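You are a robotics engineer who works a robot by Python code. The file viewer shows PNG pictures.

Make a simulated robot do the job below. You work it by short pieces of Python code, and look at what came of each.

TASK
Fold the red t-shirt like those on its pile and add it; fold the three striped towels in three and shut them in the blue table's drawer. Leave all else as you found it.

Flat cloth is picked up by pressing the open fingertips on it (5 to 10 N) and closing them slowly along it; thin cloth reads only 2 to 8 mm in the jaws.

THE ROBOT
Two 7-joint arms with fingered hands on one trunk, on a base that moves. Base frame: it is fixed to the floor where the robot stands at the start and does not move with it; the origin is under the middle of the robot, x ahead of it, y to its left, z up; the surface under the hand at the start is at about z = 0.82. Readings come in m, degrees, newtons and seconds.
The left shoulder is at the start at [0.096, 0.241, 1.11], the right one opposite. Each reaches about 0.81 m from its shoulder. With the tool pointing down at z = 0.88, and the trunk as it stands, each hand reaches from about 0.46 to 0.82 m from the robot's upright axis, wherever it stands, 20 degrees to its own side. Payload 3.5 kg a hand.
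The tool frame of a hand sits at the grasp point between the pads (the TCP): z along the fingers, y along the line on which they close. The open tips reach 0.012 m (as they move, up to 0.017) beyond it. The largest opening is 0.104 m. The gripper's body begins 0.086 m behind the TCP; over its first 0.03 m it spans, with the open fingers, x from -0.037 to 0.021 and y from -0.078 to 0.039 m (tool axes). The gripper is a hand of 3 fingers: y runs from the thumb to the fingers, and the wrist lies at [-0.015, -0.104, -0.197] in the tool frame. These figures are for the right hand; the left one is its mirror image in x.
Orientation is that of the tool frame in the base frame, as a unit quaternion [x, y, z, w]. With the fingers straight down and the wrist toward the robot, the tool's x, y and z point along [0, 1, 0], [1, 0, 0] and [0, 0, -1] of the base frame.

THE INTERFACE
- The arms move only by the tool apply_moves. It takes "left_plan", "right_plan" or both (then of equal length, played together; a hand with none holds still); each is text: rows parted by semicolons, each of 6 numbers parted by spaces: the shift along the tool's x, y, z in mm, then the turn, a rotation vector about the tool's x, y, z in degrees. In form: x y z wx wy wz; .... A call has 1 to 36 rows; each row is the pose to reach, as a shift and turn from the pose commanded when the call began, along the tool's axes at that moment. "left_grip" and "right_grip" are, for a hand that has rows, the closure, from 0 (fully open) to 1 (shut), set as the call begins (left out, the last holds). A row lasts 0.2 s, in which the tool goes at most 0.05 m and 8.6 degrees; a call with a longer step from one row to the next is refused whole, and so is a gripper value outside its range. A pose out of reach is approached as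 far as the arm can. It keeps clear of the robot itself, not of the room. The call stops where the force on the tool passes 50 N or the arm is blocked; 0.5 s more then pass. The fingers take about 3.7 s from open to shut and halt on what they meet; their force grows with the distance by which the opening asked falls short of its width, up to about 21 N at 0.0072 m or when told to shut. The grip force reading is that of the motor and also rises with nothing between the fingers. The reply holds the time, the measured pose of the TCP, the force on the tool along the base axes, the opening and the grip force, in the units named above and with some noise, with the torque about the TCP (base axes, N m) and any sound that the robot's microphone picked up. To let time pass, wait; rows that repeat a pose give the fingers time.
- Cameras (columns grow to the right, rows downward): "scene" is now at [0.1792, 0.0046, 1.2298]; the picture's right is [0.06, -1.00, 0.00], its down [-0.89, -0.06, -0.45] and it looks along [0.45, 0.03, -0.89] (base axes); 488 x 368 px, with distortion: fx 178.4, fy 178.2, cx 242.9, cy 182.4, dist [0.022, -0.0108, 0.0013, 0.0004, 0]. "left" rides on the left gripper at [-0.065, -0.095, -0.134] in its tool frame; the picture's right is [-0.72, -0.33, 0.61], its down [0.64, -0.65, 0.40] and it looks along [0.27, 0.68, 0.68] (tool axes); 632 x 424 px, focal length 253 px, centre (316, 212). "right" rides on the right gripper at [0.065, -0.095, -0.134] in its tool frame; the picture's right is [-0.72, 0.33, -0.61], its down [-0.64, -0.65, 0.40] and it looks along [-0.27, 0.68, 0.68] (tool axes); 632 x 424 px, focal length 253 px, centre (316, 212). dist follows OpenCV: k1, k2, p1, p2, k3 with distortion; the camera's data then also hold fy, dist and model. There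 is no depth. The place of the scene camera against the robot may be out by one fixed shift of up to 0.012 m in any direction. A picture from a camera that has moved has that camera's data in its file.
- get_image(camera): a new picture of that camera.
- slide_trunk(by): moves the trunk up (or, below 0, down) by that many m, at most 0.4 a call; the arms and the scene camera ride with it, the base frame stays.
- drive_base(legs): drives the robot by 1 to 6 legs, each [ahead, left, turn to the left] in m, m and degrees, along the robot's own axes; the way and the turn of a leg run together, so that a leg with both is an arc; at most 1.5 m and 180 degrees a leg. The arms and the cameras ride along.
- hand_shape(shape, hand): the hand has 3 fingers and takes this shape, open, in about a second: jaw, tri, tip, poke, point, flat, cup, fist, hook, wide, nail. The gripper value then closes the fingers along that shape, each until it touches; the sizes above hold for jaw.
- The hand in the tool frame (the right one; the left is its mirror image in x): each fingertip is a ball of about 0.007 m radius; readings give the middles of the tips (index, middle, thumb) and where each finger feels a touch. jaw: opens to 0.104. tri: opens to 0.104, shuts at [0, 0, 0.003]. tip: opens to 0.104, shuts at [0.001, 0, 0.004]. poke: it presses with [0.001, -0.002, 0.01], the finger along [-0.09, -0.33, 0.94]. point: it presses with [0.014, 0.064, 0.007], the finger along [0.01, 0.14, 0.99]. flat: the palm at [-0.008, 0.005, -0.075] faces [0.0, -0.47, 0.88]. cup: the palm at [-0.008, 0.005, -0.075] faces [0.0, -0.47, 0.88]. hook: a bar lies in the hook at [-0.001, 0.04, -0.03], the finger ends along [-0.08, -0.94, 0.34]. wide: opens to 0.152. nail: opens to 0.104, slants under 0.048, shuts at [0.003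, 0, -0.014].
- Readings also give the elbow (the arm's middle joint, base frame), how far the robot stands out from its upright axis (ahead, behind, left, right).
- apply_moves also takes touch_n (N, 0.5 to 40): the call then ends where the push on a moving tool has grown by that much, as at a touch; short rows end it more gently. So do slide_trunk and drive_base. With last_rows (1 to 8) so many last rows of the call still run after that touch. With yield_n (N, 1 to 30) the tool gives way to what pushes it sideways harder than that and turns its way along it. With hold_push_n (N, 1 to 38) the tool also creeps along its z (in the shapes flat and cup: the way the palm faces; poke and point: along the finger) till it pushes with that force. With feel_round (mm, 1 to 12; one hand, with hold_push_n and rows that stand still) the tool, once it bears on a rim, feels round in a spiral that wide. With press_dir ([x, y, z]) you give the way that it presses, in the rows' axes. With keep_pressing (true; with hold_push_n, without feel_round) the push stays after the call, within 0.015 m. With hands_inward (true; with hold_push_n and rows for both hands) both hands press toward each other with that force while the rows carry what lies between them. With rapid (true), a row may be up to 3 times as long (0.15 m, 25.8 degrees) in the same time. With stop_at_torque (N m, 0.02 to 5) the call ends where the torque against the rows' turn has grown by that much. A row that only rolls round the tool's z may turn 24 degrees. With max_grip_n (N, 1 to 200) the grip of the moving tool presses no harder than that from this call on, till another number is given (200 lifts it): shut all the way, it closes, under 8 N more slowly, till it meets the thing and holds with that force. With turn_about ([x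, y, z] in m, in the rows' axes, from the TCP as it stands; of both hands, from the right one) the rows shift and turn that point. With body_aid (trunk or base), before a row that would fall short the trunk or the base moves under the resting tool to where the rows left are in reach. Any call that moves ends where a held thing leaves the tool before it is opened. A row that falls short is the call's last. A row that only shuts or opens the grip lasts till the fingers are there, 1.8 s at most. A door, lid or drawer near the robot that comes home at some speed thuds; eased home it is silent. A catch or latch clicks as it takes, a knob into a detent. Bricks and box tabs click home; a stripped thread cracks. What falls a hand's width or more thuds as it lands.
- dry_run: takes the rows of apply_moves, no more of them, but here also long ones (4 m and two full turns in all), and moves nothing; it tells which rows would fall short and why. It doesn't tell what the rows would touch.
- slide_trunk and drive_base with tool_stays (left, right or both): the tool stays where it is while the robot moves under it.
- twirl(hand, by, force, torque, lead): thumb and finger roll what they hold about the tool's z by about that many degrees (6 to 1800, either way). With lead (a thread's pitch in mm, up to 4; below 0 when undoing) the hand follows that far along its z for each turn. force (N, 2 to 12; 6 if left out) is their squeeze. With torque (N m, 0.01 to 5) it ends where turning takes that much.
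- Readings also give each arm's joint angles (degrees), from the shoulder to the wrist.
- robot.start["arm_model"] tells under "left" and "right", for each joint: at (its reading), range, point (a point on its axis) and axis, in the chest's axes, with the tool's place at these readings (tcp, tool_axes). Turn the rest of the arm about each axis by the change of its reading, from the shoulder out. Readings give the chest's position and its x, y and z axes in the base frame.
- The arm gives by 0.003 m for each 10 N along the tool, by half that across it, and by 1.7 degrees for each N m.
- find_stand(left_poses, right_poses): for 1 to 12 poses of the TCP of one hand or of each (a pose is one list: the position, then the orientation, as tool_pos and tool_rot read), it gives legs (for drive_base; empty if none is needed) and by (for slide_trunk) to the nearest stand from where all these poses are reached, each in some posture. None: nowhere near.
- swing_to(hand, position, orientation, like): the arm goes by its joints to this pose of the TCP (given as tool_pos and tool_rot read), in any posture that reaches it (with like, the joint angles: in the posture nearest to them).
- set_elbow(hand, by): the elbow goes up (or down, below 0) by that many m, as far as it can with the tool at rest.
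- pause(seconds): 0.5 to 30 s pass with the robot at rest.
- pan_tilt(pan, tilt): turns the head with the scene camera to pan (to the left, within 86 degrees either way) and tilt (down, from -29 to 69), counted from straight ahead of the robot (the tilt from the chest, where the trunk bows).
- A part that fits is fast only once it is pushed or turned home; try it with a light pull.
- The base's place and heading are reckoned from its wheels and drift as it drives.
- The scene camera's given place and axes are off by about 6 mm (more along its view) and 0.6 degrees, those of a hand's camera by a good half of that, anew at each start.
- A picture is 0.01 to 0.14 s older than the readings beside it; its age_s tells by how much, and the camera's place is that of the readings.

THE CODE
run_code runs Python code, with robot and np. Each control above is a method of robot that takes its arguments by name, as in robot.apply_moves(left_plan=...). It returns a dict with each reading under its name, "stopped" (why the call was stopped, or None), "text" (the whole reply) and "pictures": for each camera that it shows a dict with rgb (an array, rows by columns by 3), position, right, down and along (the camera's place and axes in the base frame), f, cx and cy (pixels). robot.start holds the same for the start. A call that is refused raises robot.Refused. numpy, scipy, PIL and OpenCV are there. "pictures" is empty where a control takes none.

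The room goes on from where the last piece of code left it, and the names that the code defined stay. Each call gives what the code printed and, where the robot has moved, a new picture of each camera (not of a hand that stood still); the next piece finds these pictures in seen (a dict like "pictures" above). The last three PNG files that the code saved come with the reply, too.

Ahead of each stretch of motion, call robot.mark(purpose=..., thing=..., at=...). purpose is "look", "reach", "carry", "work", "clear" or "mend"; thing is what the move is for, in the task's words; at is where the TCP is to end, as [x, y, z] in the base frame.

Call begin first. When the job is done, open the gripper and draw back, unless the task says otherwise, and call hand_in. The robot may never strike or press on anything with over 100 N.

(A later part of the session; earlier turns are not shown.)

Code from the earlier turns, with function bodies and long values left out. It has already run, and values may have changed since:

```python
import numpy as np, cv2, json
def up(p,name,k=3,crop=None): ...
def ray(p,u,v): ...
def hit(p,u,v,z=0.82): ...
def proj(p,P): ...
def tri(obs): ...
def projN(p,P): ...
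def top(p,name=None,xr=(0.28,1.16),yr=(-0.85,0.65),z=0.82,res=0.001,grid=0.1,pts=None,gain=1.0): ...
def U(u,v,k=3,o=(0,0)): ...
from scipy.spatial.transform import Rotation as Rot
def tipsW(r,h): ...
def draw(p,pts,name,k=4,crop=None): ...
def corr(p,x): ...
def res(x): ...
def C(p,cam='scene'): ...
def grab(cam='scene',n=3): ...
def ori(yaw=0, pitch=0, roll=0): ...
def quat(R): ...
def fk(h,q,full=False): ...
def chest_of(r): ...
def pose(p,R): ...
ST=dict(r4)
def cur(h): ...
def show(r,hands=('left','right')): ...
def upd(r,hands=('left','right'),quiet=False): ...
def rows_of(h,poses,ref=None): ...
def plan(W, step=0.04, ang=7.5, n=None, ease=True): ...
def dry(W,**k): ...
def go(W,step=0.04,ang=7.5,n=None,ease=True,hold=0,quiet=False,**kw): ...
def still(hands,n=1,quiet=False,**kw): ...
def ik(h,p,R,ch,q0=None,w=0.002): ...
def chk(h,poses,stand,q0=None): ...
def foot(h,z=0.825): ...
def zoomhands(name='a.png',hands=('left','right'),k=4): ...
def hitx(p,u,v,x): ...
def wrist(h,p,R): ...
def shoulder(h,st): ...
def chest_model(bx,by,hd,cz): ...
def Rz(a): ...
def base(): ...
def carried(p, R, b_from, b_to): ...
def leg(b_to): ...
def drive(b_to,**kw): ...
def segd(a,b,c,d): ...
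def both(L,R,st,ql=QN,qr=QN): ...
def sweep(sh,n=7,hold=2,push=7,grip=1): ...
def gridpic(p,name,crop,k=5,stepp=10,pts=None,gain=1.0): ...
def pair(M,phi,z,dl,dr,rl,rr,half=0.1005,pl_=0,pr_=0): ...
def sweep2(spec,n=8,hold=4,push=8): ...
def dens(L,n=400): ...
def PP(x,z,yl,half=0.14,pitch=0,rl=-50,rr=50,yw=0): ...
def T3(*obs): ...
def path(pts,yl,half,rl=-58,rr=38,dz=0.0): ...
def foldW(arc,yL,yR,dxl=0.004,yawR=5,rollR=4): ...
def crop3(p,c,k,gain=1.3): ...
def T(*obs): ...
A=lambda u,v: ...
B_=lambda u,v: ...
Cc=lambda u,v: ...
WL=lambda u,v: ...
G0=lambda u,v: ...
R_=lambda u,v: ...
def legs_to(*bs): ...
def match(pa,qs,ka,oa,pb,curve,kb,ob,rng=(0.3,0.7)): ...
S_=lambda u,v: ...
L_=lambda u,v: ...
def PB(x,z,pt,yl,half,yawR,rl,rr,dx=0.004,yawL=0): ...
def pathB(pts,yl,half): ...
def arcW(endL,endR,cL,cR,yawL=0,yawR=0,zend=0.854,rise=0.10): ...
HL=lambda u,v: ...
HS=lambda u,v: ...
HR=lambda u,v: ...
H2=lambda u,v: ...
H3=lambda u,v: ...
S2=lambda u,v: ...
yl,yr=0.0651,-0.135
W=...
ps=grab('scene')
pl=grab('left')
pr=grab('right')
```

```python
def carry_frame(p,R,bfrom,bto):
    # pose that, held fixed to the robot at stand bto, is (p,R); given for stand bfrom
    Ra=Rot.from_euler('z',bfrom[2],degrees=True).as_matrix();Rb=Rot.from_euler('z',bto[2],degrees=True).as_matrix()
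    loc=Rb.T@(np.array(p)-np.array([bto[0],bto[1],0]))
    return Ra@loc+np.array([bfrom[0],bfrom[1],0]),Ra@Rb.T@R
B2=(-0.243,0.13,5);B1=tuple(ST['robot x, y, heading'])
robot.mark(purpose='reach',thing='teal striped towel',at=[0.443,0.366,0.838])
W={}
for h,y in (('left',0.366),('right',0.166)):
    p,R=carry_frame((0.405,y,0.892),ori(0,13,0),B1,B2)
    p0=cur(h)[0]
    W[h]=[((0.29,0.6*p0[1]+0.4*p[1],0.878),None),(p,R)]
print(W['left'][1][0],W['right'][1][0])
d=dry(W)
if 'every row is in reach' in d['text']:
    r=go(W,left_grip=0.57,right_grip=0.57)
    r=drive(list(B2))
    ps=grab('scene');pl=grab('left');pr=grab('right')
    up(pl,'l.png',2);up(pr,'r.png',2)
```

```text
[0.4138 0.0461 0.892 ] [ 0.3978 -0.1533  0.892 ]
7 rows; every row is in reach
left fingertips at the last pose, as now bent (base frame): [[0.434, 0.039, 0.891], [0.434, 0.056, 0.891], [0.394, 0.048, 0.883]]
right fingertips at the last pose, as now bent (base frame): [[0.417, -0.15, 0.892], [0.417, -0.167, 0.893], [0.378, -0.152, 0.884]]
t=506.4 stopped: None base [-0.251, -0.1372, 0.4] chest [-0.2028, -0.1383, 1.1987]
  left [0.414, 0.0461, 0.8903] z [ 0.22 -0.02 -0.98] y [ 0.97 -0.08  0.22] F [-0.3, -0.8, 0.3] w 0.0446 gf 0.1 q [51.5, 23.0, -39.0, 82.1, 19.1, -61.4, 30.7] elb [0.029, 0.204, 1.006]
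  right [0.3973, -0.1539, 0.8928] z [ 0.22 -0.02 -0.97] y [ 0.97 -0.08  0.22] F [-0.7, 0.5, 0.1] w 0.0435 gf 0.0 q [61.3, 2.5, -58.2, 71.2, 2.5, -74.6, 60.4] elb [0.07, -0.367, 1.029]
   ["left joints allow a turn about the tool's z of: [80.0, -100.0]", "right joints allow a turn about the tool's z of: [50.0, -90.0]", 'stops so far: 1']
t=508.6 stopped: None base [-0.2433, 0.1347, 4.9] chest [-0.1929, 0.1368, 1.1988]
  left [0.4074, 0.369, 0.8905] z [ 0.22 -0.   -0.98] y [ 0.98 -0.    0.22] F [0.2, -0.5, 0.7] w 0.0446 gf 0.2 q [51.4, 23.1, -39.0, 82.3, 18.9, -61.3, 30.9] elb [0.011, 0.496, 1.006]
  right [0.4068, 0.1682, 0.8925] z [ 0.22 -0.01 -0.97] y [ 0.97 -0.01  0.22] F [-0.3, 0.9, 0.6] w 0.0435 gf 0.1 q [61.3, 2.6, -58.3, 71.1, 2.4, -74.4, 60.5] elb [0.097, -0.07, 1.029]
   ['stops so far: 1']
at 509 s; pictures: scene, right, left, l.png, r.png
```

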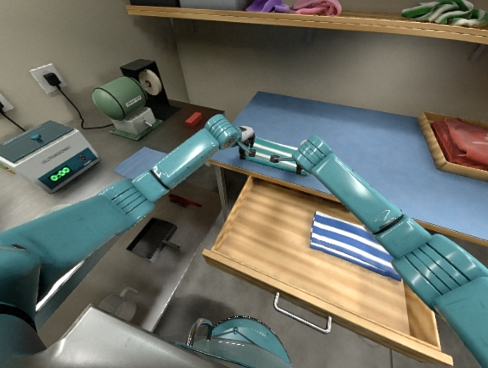

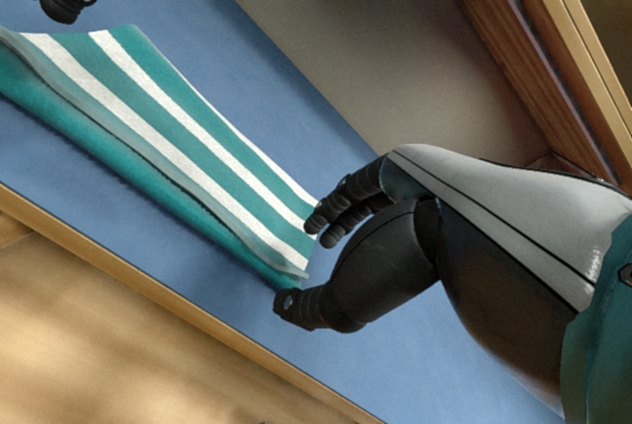

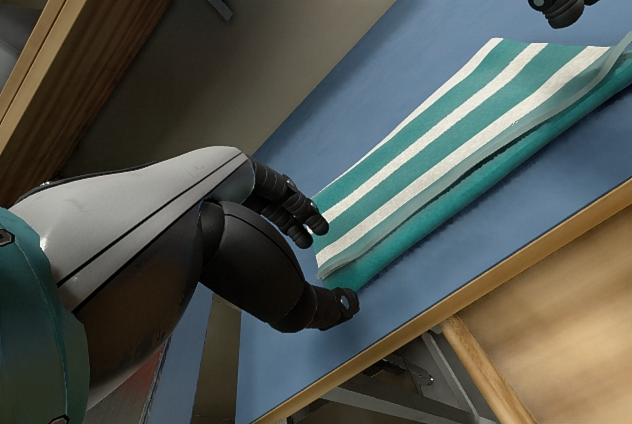

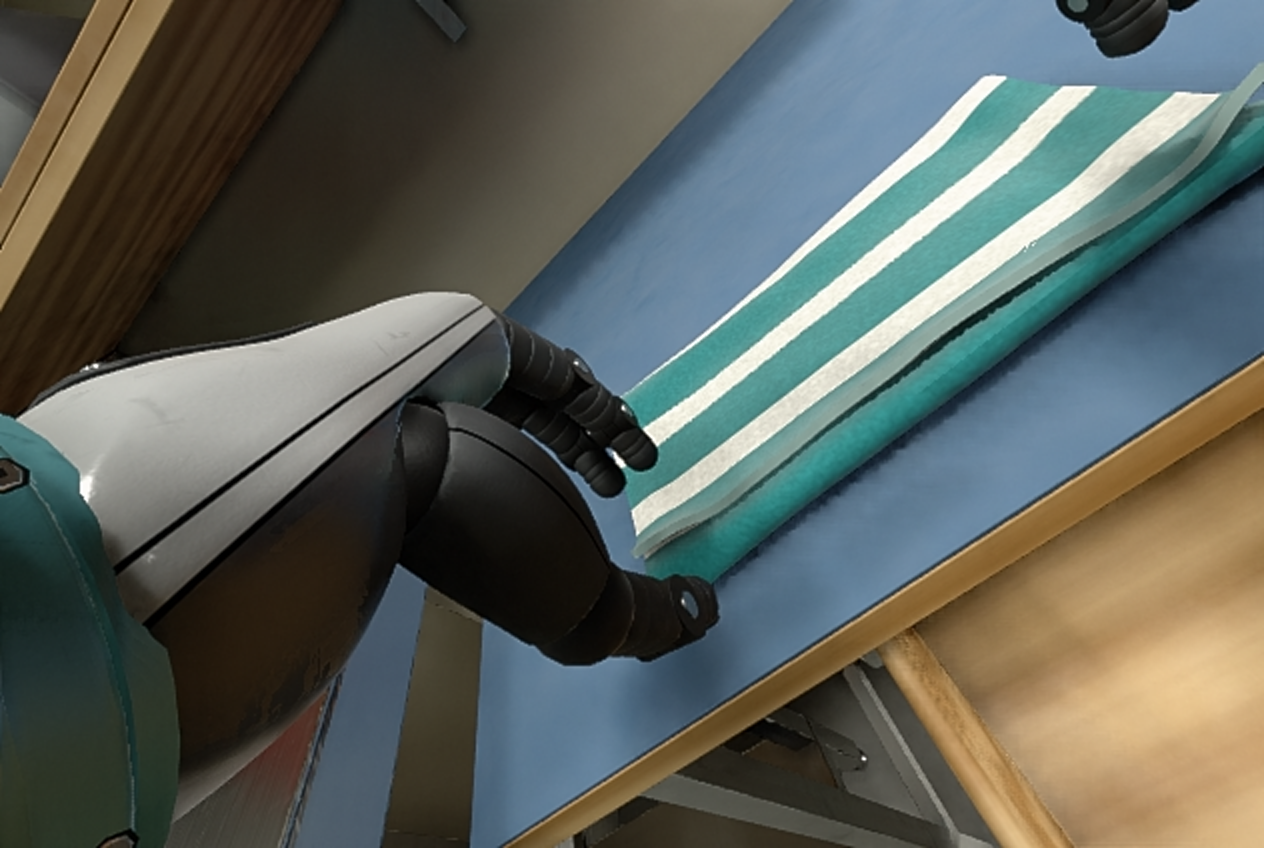

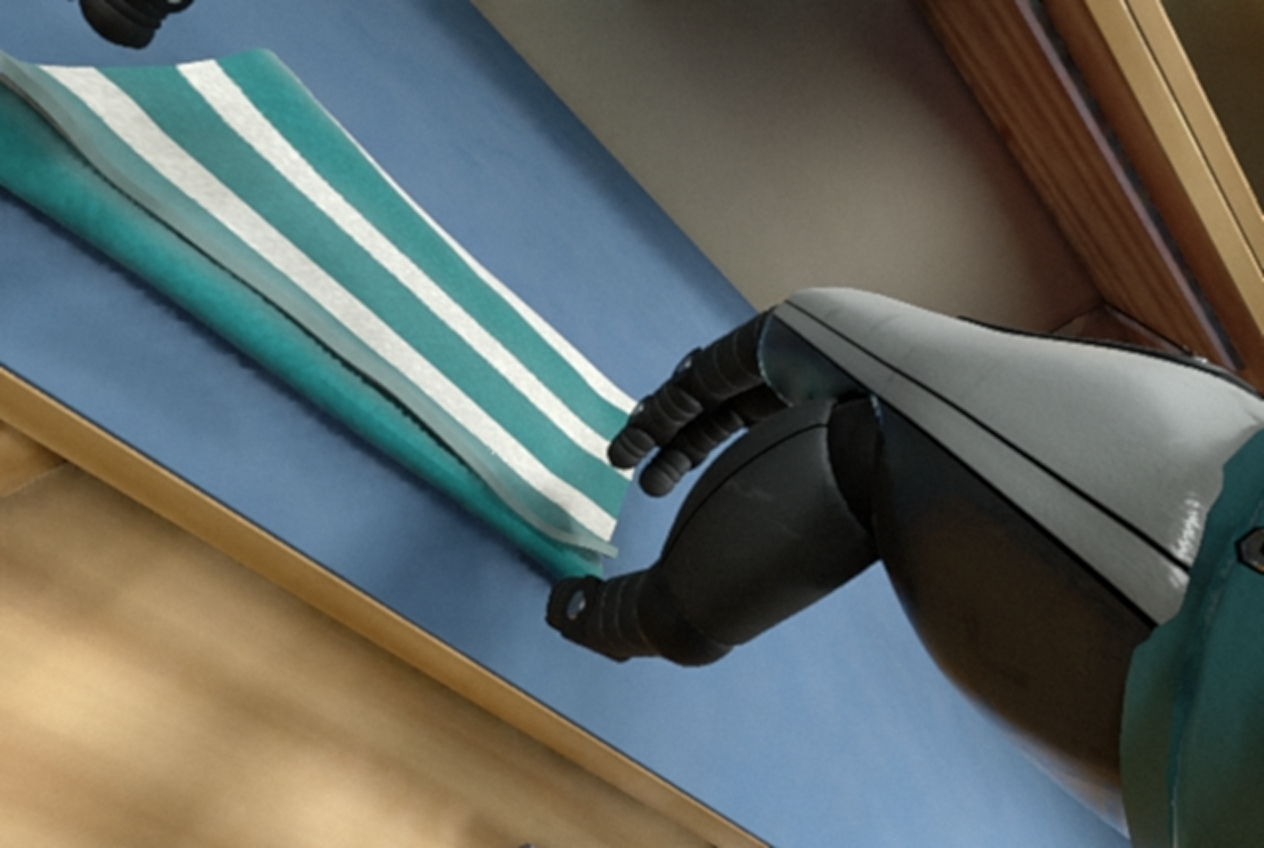

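```python
H=lambda p,u,v,z:np.round(hit(p,*U(u,v,2),z),3)
print('L roll',[H(pl,u,v,0.825) for u,v in [(720,577),(800,510),(1000,350),(1250,172)]])
print('R roll',[H(pr,u,v,0.825) for u,v in [(548,575),(480,520),(300,392),(10,192)]])
print('L flap',[H(pl,u,v,0.843) for u,v in [(642,555),(700,520),(760,478),(900,365),(1200,158)]])
print('R flap',[H(pr,u,v,0.843) for u,v in [(616,553),(560,538),(490,475),(400,395),(100,162)]])
print('tri right flap corner',T((pl,1260,66,2,(0,0)),(pr,616,552,2,(0,0))),' left white',T((pl,640,533,2,(0,0)),(pr,40,66,2,(0,0))),' right white',T((pl,1220,94,2,(0,0)),(pr,610,538,2,(0,0))))
print('table edge',H(pl,700,700,0.8205),H(pl,1200,394,0.8205),H(pr,700,795,0.8205),H(pr,100,422,0.8205))
print('left wall',H(pl,915,632,0.787),H(pl,1068,845,0.787),H(pl,882,652,0.787))
top(ps,'t.png',xr=(0.0,0.62),yr=(-0.32,0.45),z=0.712,res=0.0007,grid=0.05)
```

```text
L roll [array([0.427, 0.38 , 0.825]), array([0.43 , 0.335, 0.825]), array([0.435, 0.238, 0.825]), array([0.432, 0.15 , 0.825])]
R roll [array([0.428, 0.155, 0.825]), array([0.431, 0.194, 0.825]), array([0.43 , 0.278, 0.825]), array([0.427, 0.377, 0.825])]
L flap [array([0.449, 0.406, 0.843]), array([0.444, 0.371, 0.843]), array([0.441, 0.338, 0.843]), array([0.443, 0.268, 0.843]), array([0.434, 0.163, 0.843])]
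R flap [array([0.447, 0.134, 0.843]), array([0.433, 0.164, 0.843]), array([0.438, 0.204, 0.843]), array([0.443, 0.251, 0.843]), array([0.444, 0.368, 0.843])]
tri right flap corner (array([0.434, 0.144, 0.858]), np.float64(1.1))  left white (array([0.455, 0.4  , 0.849]), np.float64(0.2))  right white (array([0.446, 0.143, 0.849]), np.float64(0.5))
table edge [0.388 0.411 0.82 ] [0.383 0.22  0.82 ] [0.384 0.046 0.82 ] [0.384 0.305 0.82 ]
left wall [0.383 0.33  0.787] [0.316 0.331 0.787] [0.383 0.345 0.787]
at 509 s; pictures: t.png
```

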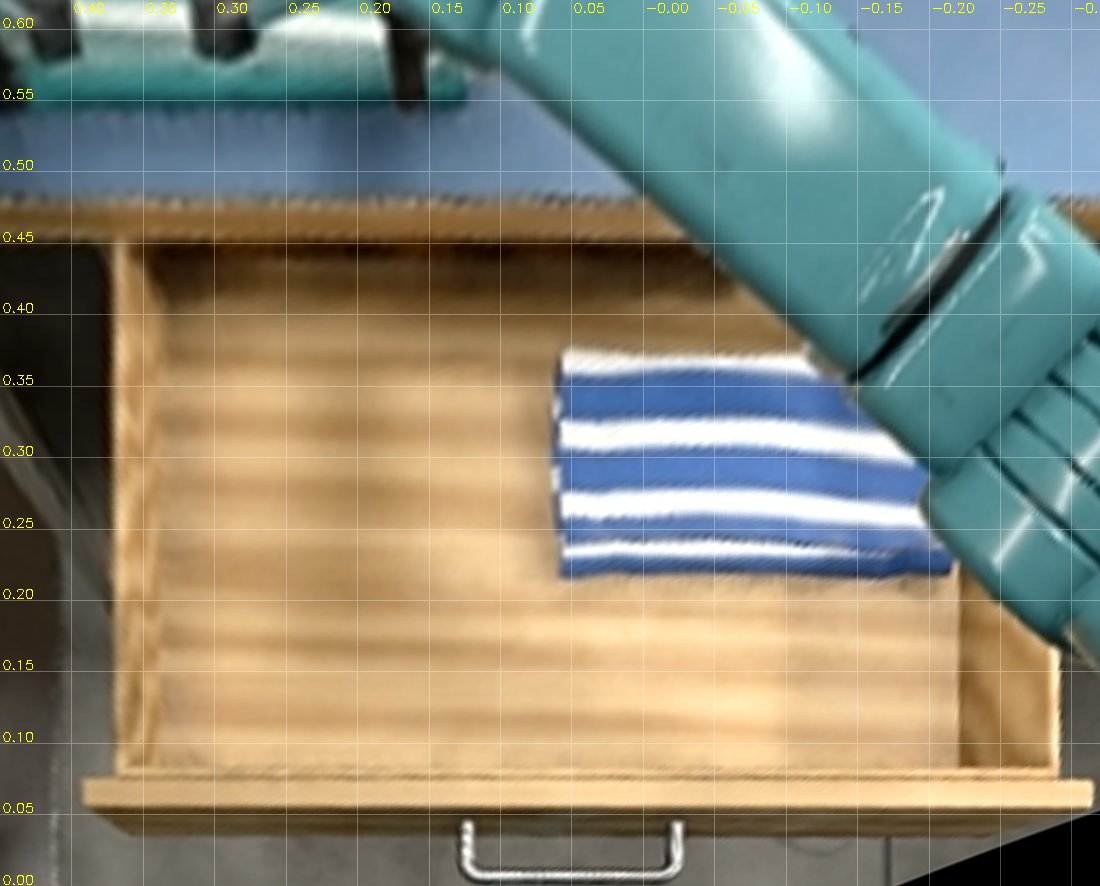

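```python
Rg=ori(0,13,0)
W={'left':[((0.436,0.369,0.872),Rg),((0.442,0.369,0.848),Rg)],'right':[((0.436,0.170,0.873),Rg),((0.442,0.170,0.848),Rg)]}
d=dry(W)
if 'every row is in reach' in d['text']:
    r=go(W,step=0.02)
    r=still(['left','right'],n=7,hold_push_n=7)
    print(tipsW(ST,'left'),tipsW(ST,'right'))
    zoomhands('a.png')
```

```text
2 rows; every row is in reach
left fingertips at the last pose, as now bent (base frame): [[0.471, 0.363, 0.851], [0.471, 0.38, 0.851], [0.414, 0.369, 0.838]]
right fingertips at the last pose, as now bent (base frame): [[0.471, 0.176, 0.851], [0.471, 0.159, 0.85], [0.414, 0.17, 0.838]]
t=510.0 stopped: None base [-0.2433, 0.1352, 4.9] chest [-0.1924, 0.1371, 1.198]
  left [0.4422, 0.3687, 0.8476] z [ 0.22 -0.   -0.98] y [ 0.98 -0.01  0.22] F [0.1, -0.5, 0.9] w 0.0446 gf 0.1 q [54.4, 17.2, -40.2, 64.8, 18.3, -50.0, 27.5] elb [0.03, 0.468, 1.01]
  right [0.4421, 0.1702, 0.8481] z [ 0.22 -0.   -0.97] y [ 0.97 -0.    0.22] F [-0.2, 1.1, 0.6] w 0.0435 gf 0.1 q [64.9, -1.8, -62.9, 51.5, 4.7, -59.9, 63.0] elb [0.103, -0.045, 1.043]
   ["left joints allow a turn about the tool's z of: [50.0, -70.0]", "right joints allow a turn about the tool's z of: [30.0, -50.0]", 'stops so far: 1']
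t=511.7 stopped: None base [-0.2433, 0.1352, 4.9] chest [-0.1938, 0.1369, 1.1983]
  left [0.4445, 0.3695, 0.8377] z [ 0.22 -0.   -0.98] y [ 0.98 -0.    0.22] F [-0.2, -0.2, 4.8] w 0.0448 gf 0.1 q [54.5, 16.3, -40.4, 61.6, 18.2, -47.6, 26.9] elb [0.031, 0.464, 1.01]
  right [0.4442, 0.1704, 0.8391] z [ 0.22 -0.   -0.98] y [0.98 0.   0.22] F [-2.0, 0.2, 5.8] w 0.044 gf 0.0 q [64.8, -3.1, -62.8, 47.9, 4.2, -57.4, 63.0] elb [0.101, -0.038, 1.044]
   ['left_mean force: [-0.12, -0.6, 2.08]', 'left_touch: [-, -, [-0.0033, -0.034, 0.0126]]', 'right_mean force: [-0.83, 0.68, 2.12]', 'right_touch: [-, -, [0.0039, -0.034, 0.0133]]', "left joints allow a turn about the tool's z of: [50.0, -60.0]", "right joints allow a turn about the tool's z of: [20.0, -50.0]", 'stops so far: 1']
[[0.4736 0.3629 0.8405]
 [0.4744 0.3811 0.8406]
 [0.4156 0.3693 0.8286]] [[0.4732 0.1767 0.8415]
 [0.4738 0.1593 0.842 ]
 [0.4156 0.17   0.8297]]
at 512 s; pictures: scene, right, left, a.png
```

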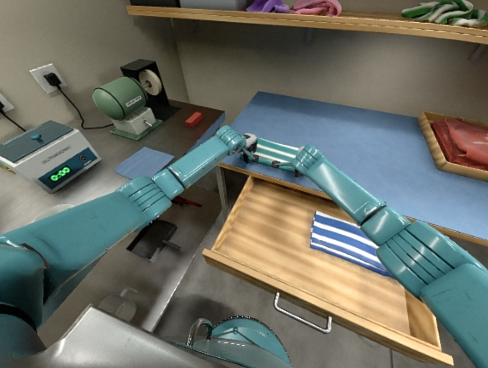

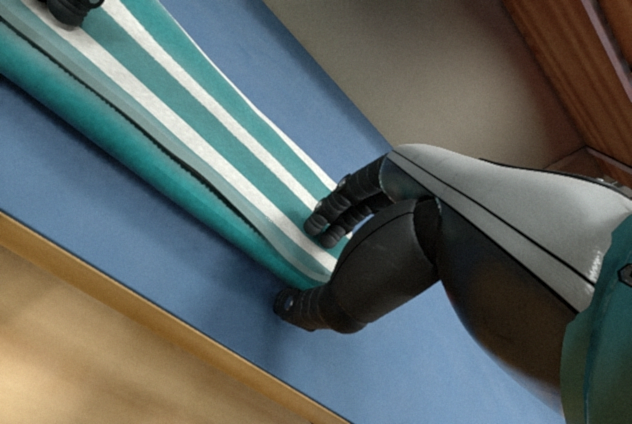

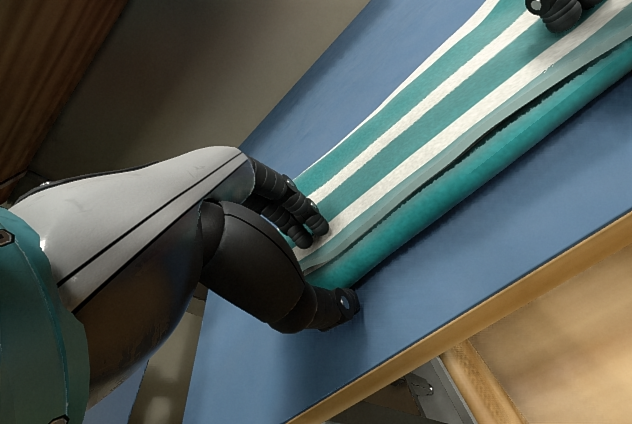

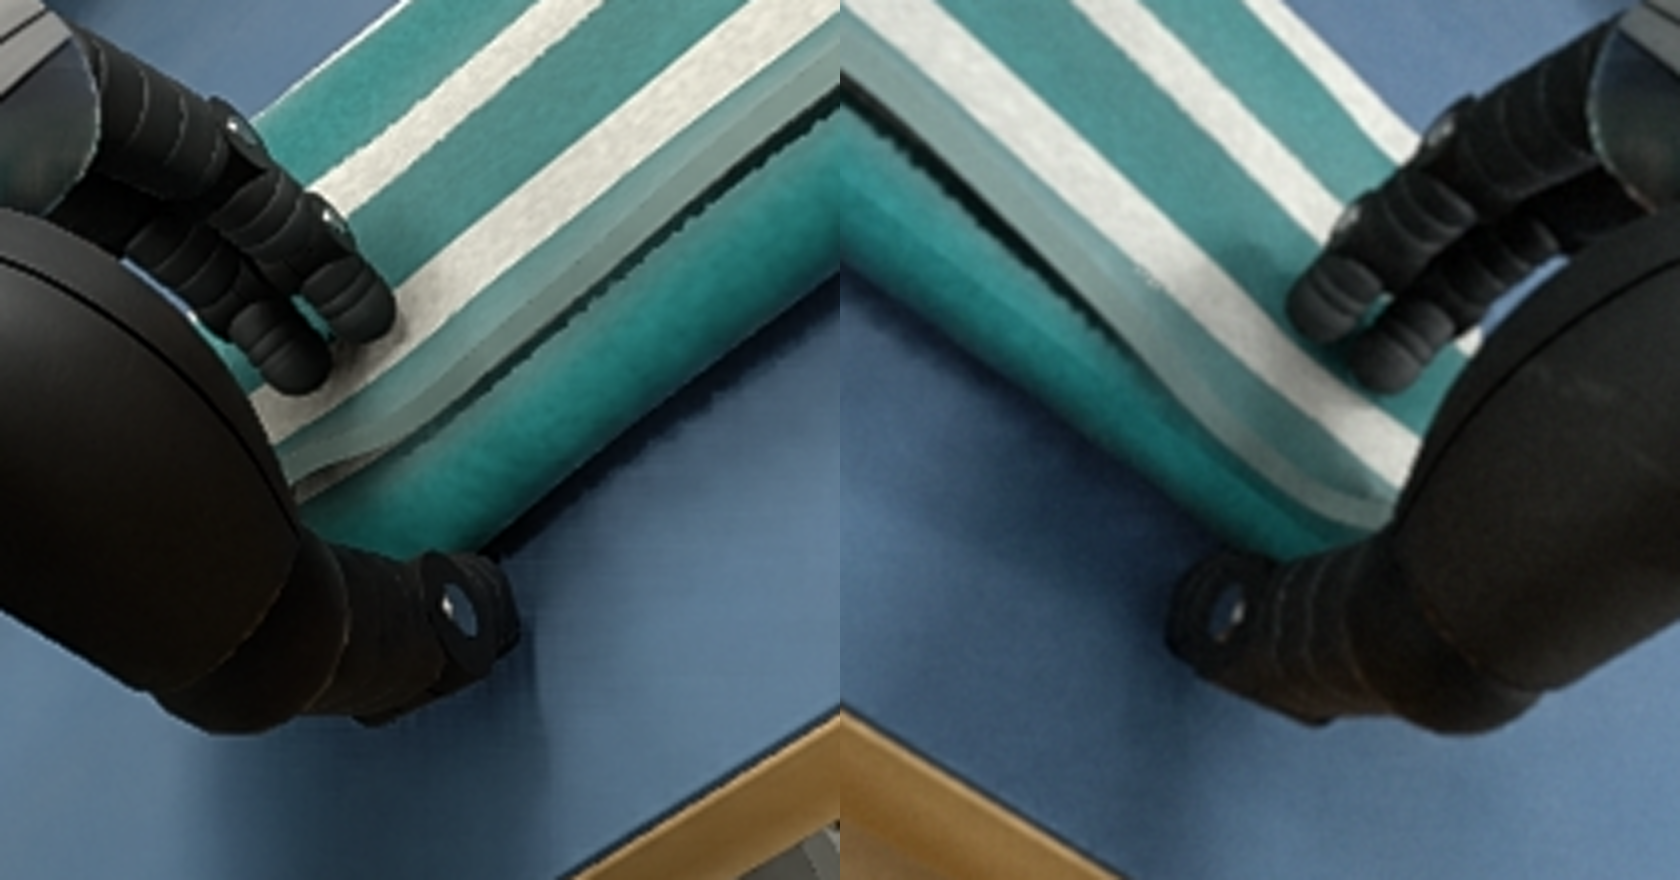

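```python
r=sweep2({'left':(11,2,9),'right':(10,2,9)},n=8,hold=4,push=7)
print(tipsW(ST,'left'),tipsW(ST,'right'))
zoomhands('a.png')
```

```text
t=514.6 stopped: None base [-0.2433, 0.1351, 4.9] chest [-0.1941, 0.1368, 1.1982]
  left [0.4552, 0.3677, 0.839] z [ 0.38  0.   -0.93] y [0.93 0.   0.38] F [-1.3, -2.3, 6.1] w 0.0 gf 21.5 q [50.0, 16.0, -38.5, 63.6, 7.4, -38.3, 33.0] elb [0.017, 0.462, 0.993]
  right [0.4539, 0.1715, 0.8406] z [ 0.37  0.01 -0.93] y [ 0.93 -0.    0.37] F [-2.8, 1.2, 6.1] w 0.0 gf 20.9 q [62.1, -1.9, -65.3, 50.2, -7.8, -53.7, 72.8] elb [0.094, -0.045, 1.03]
   ['left_mean force: [-1.97, -1.83, 6.24]', 'right_mean force: [-2.69, 1.95, 5.73]', "left joints allow a turn about the tool's z of: [20.0, -70.0]", "right joints allow a turn about the tool's z of: [30.0, -50.0]", 'stops so far: 1']
[([[-0.005, 0.0022, 0.0038], [0.0081, 0.0011, 0.0041], [-0.001, -0.0152, 0.0032]], [0.04, 0.16, 0.07]), ([[0.0068, 0.0028, 0.0043], [-0.0082, 0.0028, 0.0036], [0.0019, -0.0159, 0.0042]], [-0.08, -0.2, -0.17])]
[[0.4587 0.3627 0.8363]
 [0.4578 0.3758 0.8356]
 [0.4423 0.3667 0.8303]] [[0.4581 0.1783 0.8377]
 [0.4579 0.1633 0.8383]
 [0.4407 0.1734 0.8308]]
at 515 s; pictures: scene, right, left, a.png
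```

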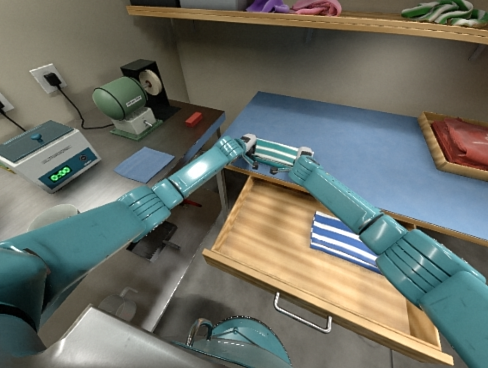

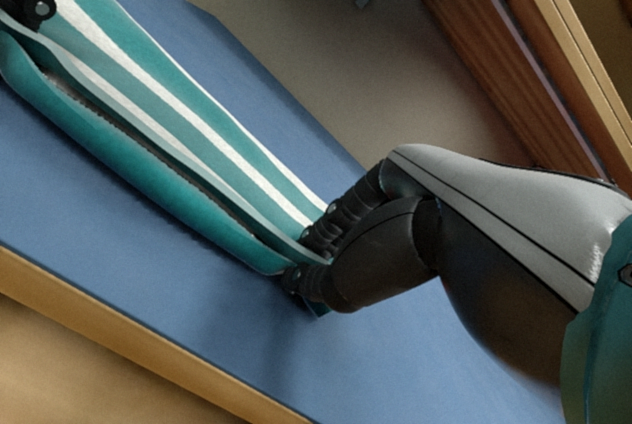

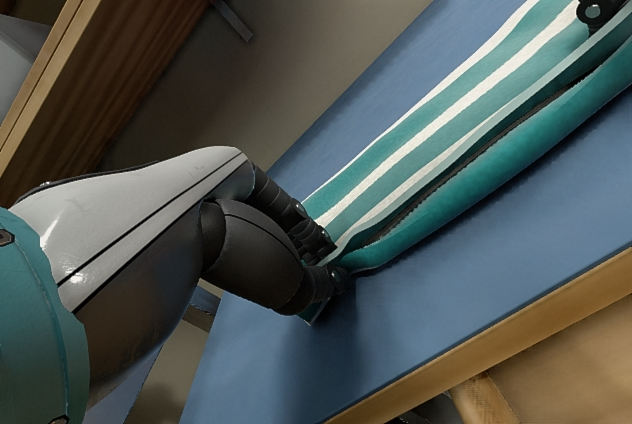

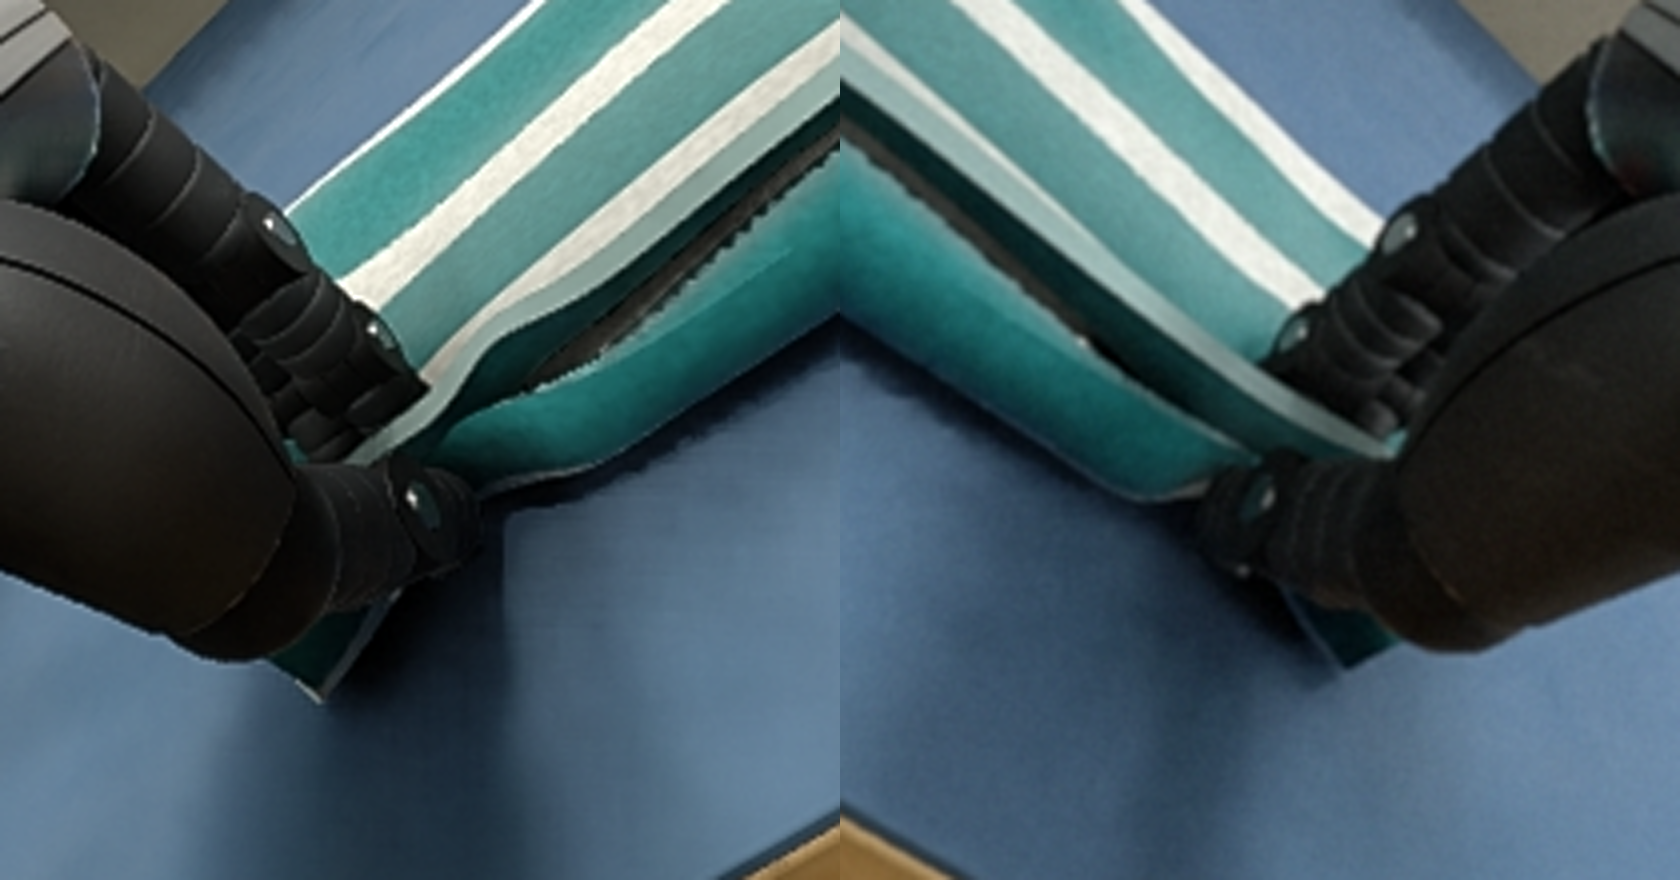

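```python
robot.mark(purpose='carry',thing='teal striped towel',at=[0.25,0.284,0.727])
yl,yr=0.3685,0.1705
W={h:[((0.446,y-0.016,0.857),ori(0,24,0)),((0.400,y-0.070,0.863),ori(0,26,0)),((0.335,y-0.085,0.838),ori(0,26,0))] for h,y in (('left',yl),('right',yr))}
W2={h:W[h]+[((0.295,y-0.085,0.775),ori(0,23,0)),((0.25,y-0.085,0.728),ori(0,20,0))] for h,y in (('left',yl),('right',yr))}
d=dry(W2)
if 'every row is in reach' in d['text']:
    r=go(W,step=0.018)
    print(r['left_fingertips'],r['right_fingertips'])
    ps=grab('scene');gridpic(ps,'s.png',(170,120,420,340),k=5)
```

```text
9 rows; every row is in reach
left fingertips at the last pose, as now bent (base frame): [[0.254, 0.28, 0.722], [0.253, 0.292, 0.722], [0.238, 0.284, 0.717]]
right fingertips at the last pose, as now bent (base frame): [[0.255, 0.091, 0.721], [0.255, 0.077, 0.721], [0.237, 0.086, 0.715]]
t=517.4 stopped: None base [-0.2433, 0.1352, 4.9] chest [-0.1928, 0.1371, 1.1985]
  left [0.3358, 0.2849, 0.8352] z [ 0.44  0.   -0.9 ] y [0.9  0.   0.44] F [0.8, -1.1, 0.9] w 0.0 gf 20.4 q [28.1, 15.8, -39.0, 98.0, -15.4, -54.0, 45.5] elb [-0.074, 0.453, 0.927]
  right [0.3358, 0.0843, 0.8339] z [ 0.44 -0.01 -0.9 ] y [0.9  0.   0.44] F [-0.3, 2.0, 1.4] w 0.0 gf 21.2 q [45.2, 23.8, -68.0, 98.7, -17.4, -72.7, 77.4] elb [0.037, -0.183, 0.975]
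   ["left joints allow a turn about the tool's z of: [230.0, -50.0]", "right joints allow a turn about the tool's z of: [140.0, -80.0]", 'stops so far: 1']
[[-0.0058, 0.0026, 0.0049], [0.0074, 0.0003, 0.0037], [-0.0015, -0.0148, 0.0034]] [[0.0064, 0.0045, 0.0052], [-0.0131, 0.0011, 0.0046], [0.0011, -0.0144, 0.004]]
at 518 s; pictures: scene, right, left, s.png
```

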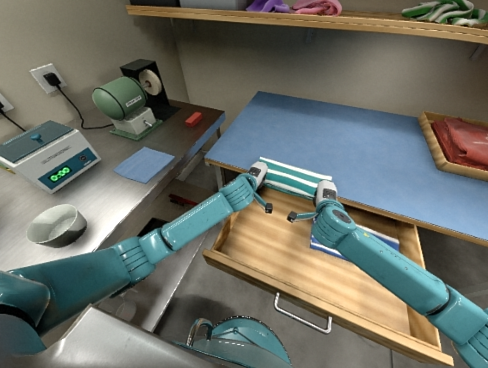

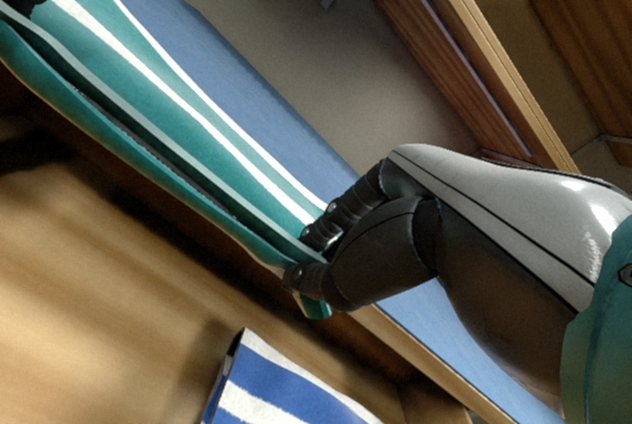

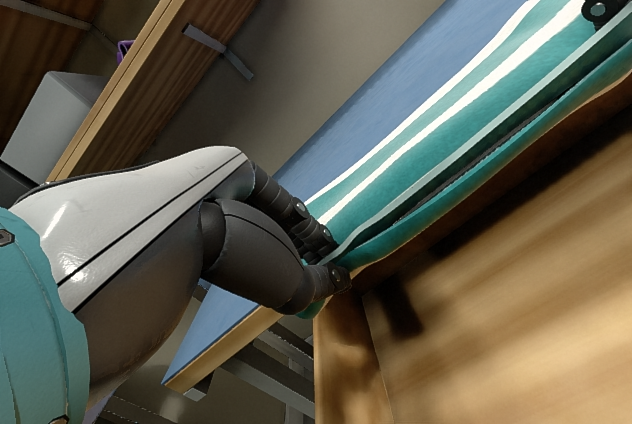

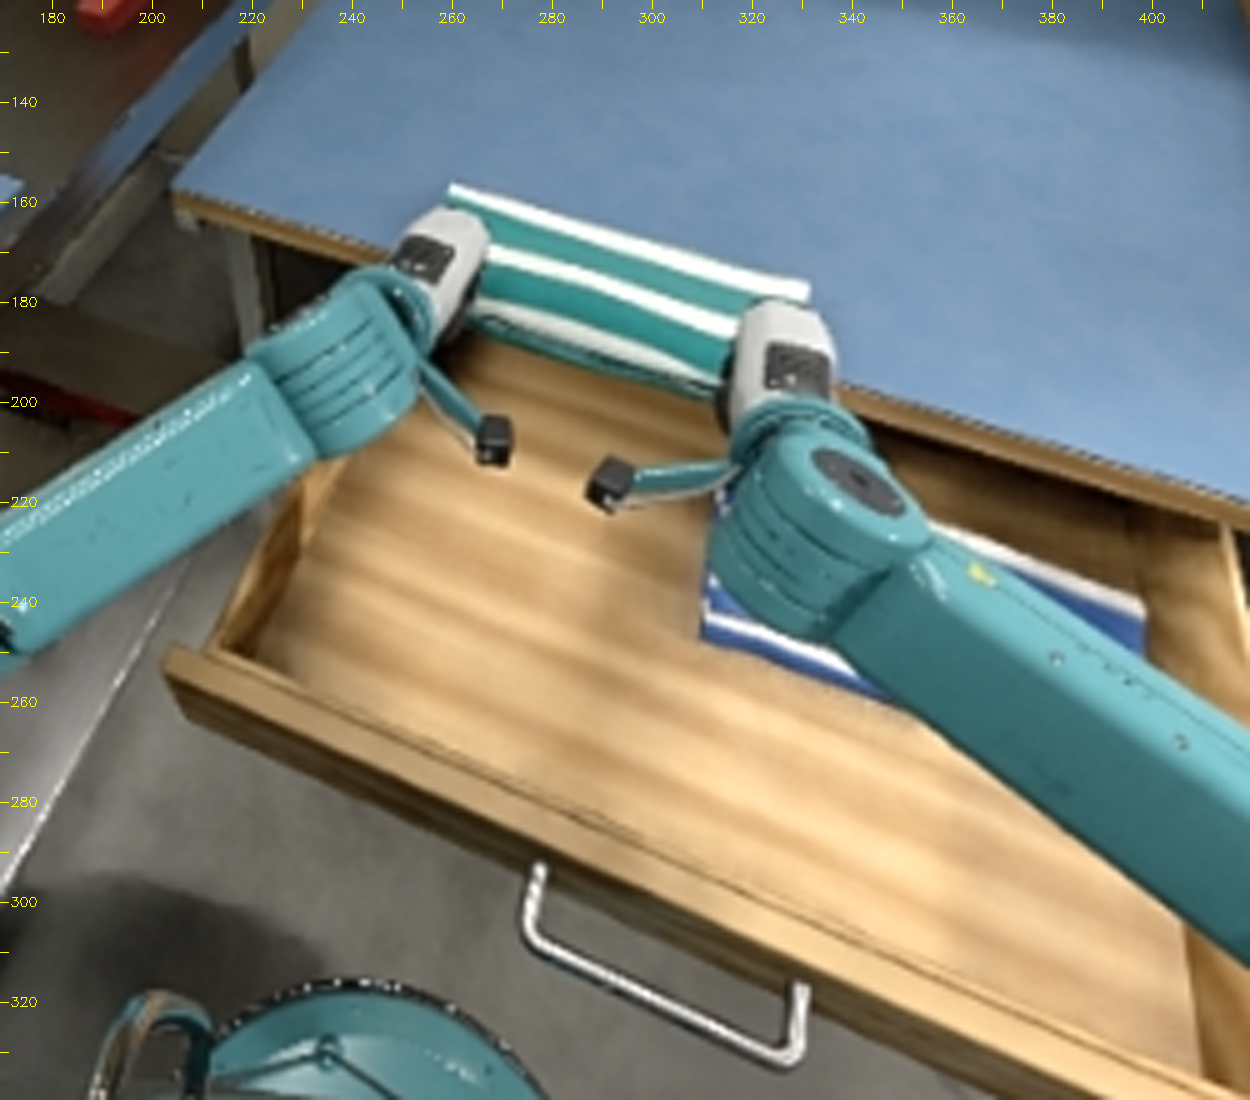

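```python
pl=grab('left');pr=grab('right')
print('far corners',np.round(hit(ps,259.5,157,0.84),3),np.round(hit(ps,331,176,0.84),3))
print('wall (scene)',np.round(hit(ps,214,249,0.787),3),np.round(hit(ps,230,216,0.787),3),'floor',np.round(hit(ps,222,250,0.703),3))
print('wall (left cam)',[np.round(hit(pl,u,v,0.787),3) for u,v in [(314,340),(315,420),(322,420)]],[np.round(hit(pl,u,v,0.703),3) for u,v in [(366,310),(392,420)]])
print('blue edge',np.round(hit(pr,245,329,0.725),3),np.round(hit(pr,236,335,0.708),3),np.round(hit(pr,200,423,0.708),3))
for h,y in (('left',yl),('right',yr)):
    chk(h,[((0.295,y-0.085,0.775),ori(0,23,0)),((0.25,y-0.085,0.728),ori(0,20,0)),((0.208,y-0.085,0.755),ori(0,17,0))],(-0.243,0.135,4.9,1.199),ST[h+'_joint angles'])
```

```text
far corners [0.451 0.328 0.84 ] [0.451 0.052 0.84 ]
wall (scene) [0.065 0.337 0.787] [0.185 0.34  0.787] floor [0.095 0.334 0.703]
wall (left cam) [array([0.338, 0.343, 0.787]), array([0.283, 0.344, 0.787]), array([0.281, 0.338, 0.787])] [array([0.42 , 0.336, 0.703]), array([0.308, 0.339, 0.703])]
blue edge [0.362 0.062 0.725] [0.365 0.062 0.708] [0.293 0.065 0.708]
left [0.295 0.284 0.775] err 0.0 [ 21  16 -40  96 -21 -49  49] elb [-0.11  0.45  0.91] wr [0.12 0.3  0.92]
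left [0.25  0.284 0.728] err 0.0 [ 14  17 -41  96 -25 -47  53] elb [-0.15  0.45  0.91] wr [0.08 0.3  0.88]
left [0.208 0.284 0.755] err 0.0 [ 10  20 -41 109 -21 -57  49] elb [-0.17  0.47  0.91] wr [0.05 0.3  0.91]
right [0.295 0.086 0.775] err 0.0 [ 39  24 -71  97 -22 -71  83] elb [ 0.01 -0.18  0.96] wr [0.12 0.07 0.92]
right [0.25  0.086 0.728] err 0.0 [ 34  24 -73  96 -26 -71  87] elb [-0.01 -0.18  0.94] wr [0.08 0.07 0.88]
right [0.208 0.086 0.755] err 0.0 [ 32  27 -74 108 -23 -80  83] elb [-0.02 -0.2   0.94] wr [0.05 0.07 0.91]
at 518 s; pictures: none, as the robot has not moved
```

```python
W={h:[((0.305,y-0.085,0.780),ori(0,23,0)),((0.278,y-0.084,0.742),ori(0,21,0)),((0.250,y-0.082,0.727),ori(0,21,0))] for h,y in (('left',yl),('right',yr))}
r=go(W,step=0.014,hold=2)
print(r['left_fingertips'],r['right_fingertips'])
ps=grab('scene');gridpic(ps,'s.png',(170,120,420,340),k=5)
```

```text
t=520.5 stopped: None base [-0.2433, 0.1352, 4.9] chest [-0.1928, 0.1371, 1.1989]
  left [0.2502, 0.2872, 0.7268] z [ 0.36 -0.   -0.93] y [ 0.93 -0.    0.36] F [0.6, -1.3, 1.0] w 0.0 gf 21.4 q [12.6, 17.4, -39.5, 96.2, -26.6, -44.8, 53.8] elb [-0.151, 0.455, 0.906]
  right [0.2507, 0.0889, 0.7271] z [ 0.36 -0.   -0.93] y [ 0.93 -0.    0.36] F [0.5, 1.5, 1.1] w 0.0 gf 20.7 q [32.5, 22.4, -72.9, 94.5, -28.2, -70.2, 87.2] elb [-0.017, -0.18, 0.937]
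   ['left_mean force: [0.56, -0.8, 0.78]', 'right_mean force: [0.41, 1.34, 1.2]', "left joints allow a turn about the tool's z of: [90.0, -30.0]", "right joints allow a turn about the tool's z of: [80.0, -110.0]", 'stops so far: 1']
[[-0.0058, 0.0026, 0.0049], [0.0074, 0.0003, 0.0037], [-0.0015, -0.0148, 0.0034]] [[0.0064, 0.0045, 0.0052], [-0.0124, 0.0006, 0.0038], [0.0011, -0.0144, 0.004]]
at 521 s; pictures: scene, right, left, s.png
```

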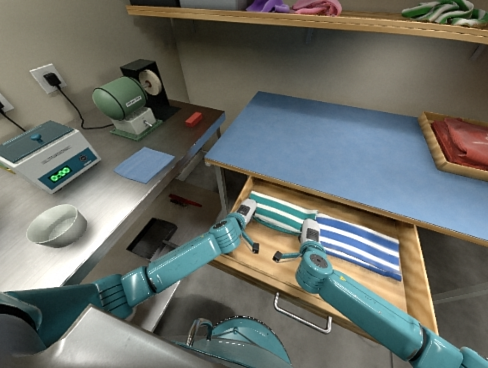

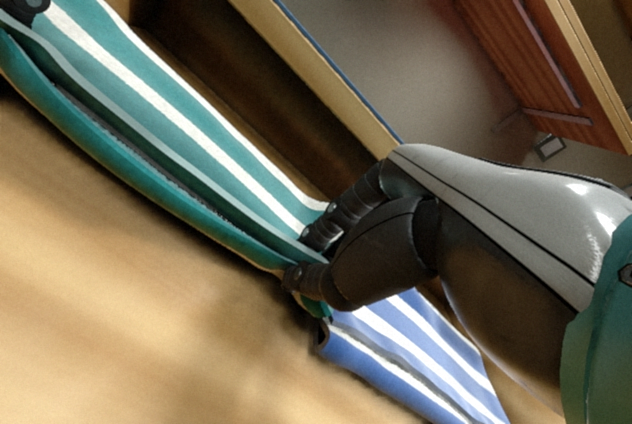

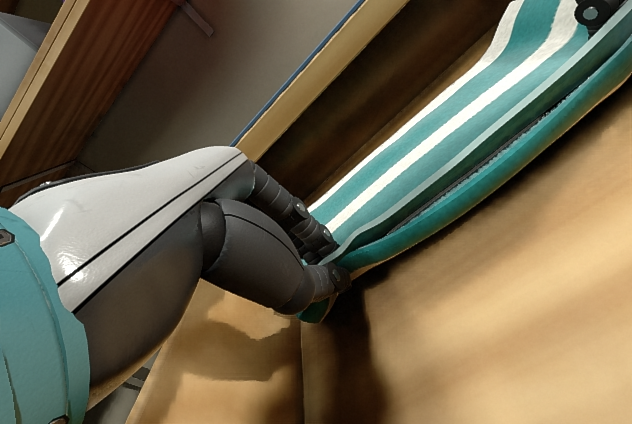

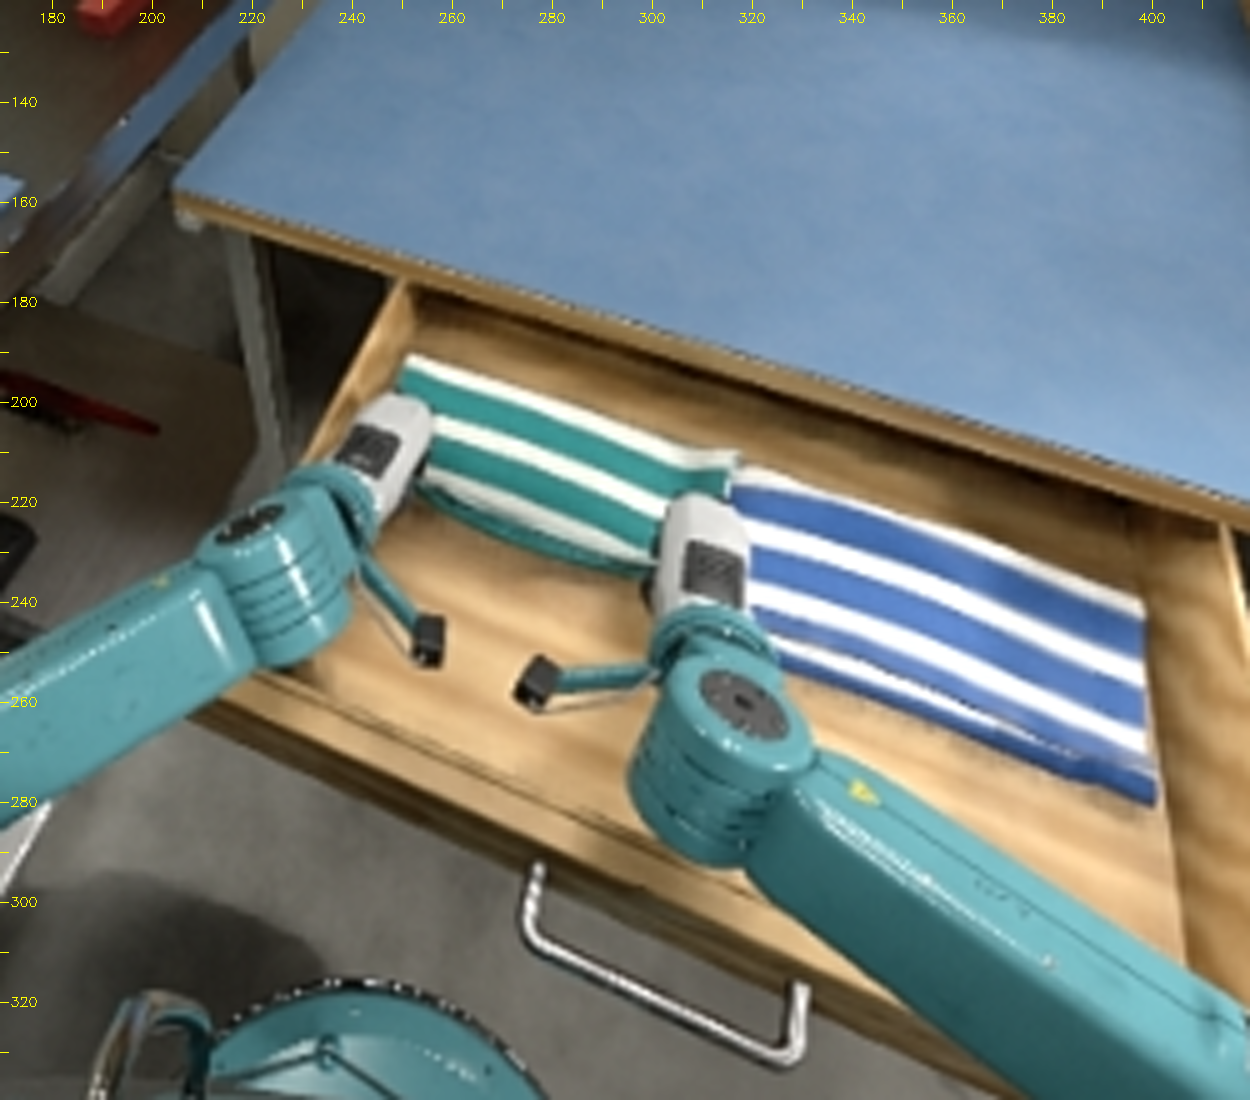

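```python
print(np.round(hit(ps,251,190.5,0.725),3),np.round(hit(ps,317.5,210,0.74),3),np.round(hit(ps,248,193,0.708),3))
top(ps,'t.png',xr=(0.0,0.5),yr=(-0.28,0.42),z=0.722,res=0.0006,grid=0.05)
```

```text
[0.36  0.328 0.725] [0.358 0.057 0.74 ] [0.355 0.339 0.708]
at 521 s; pictures: t.png
```

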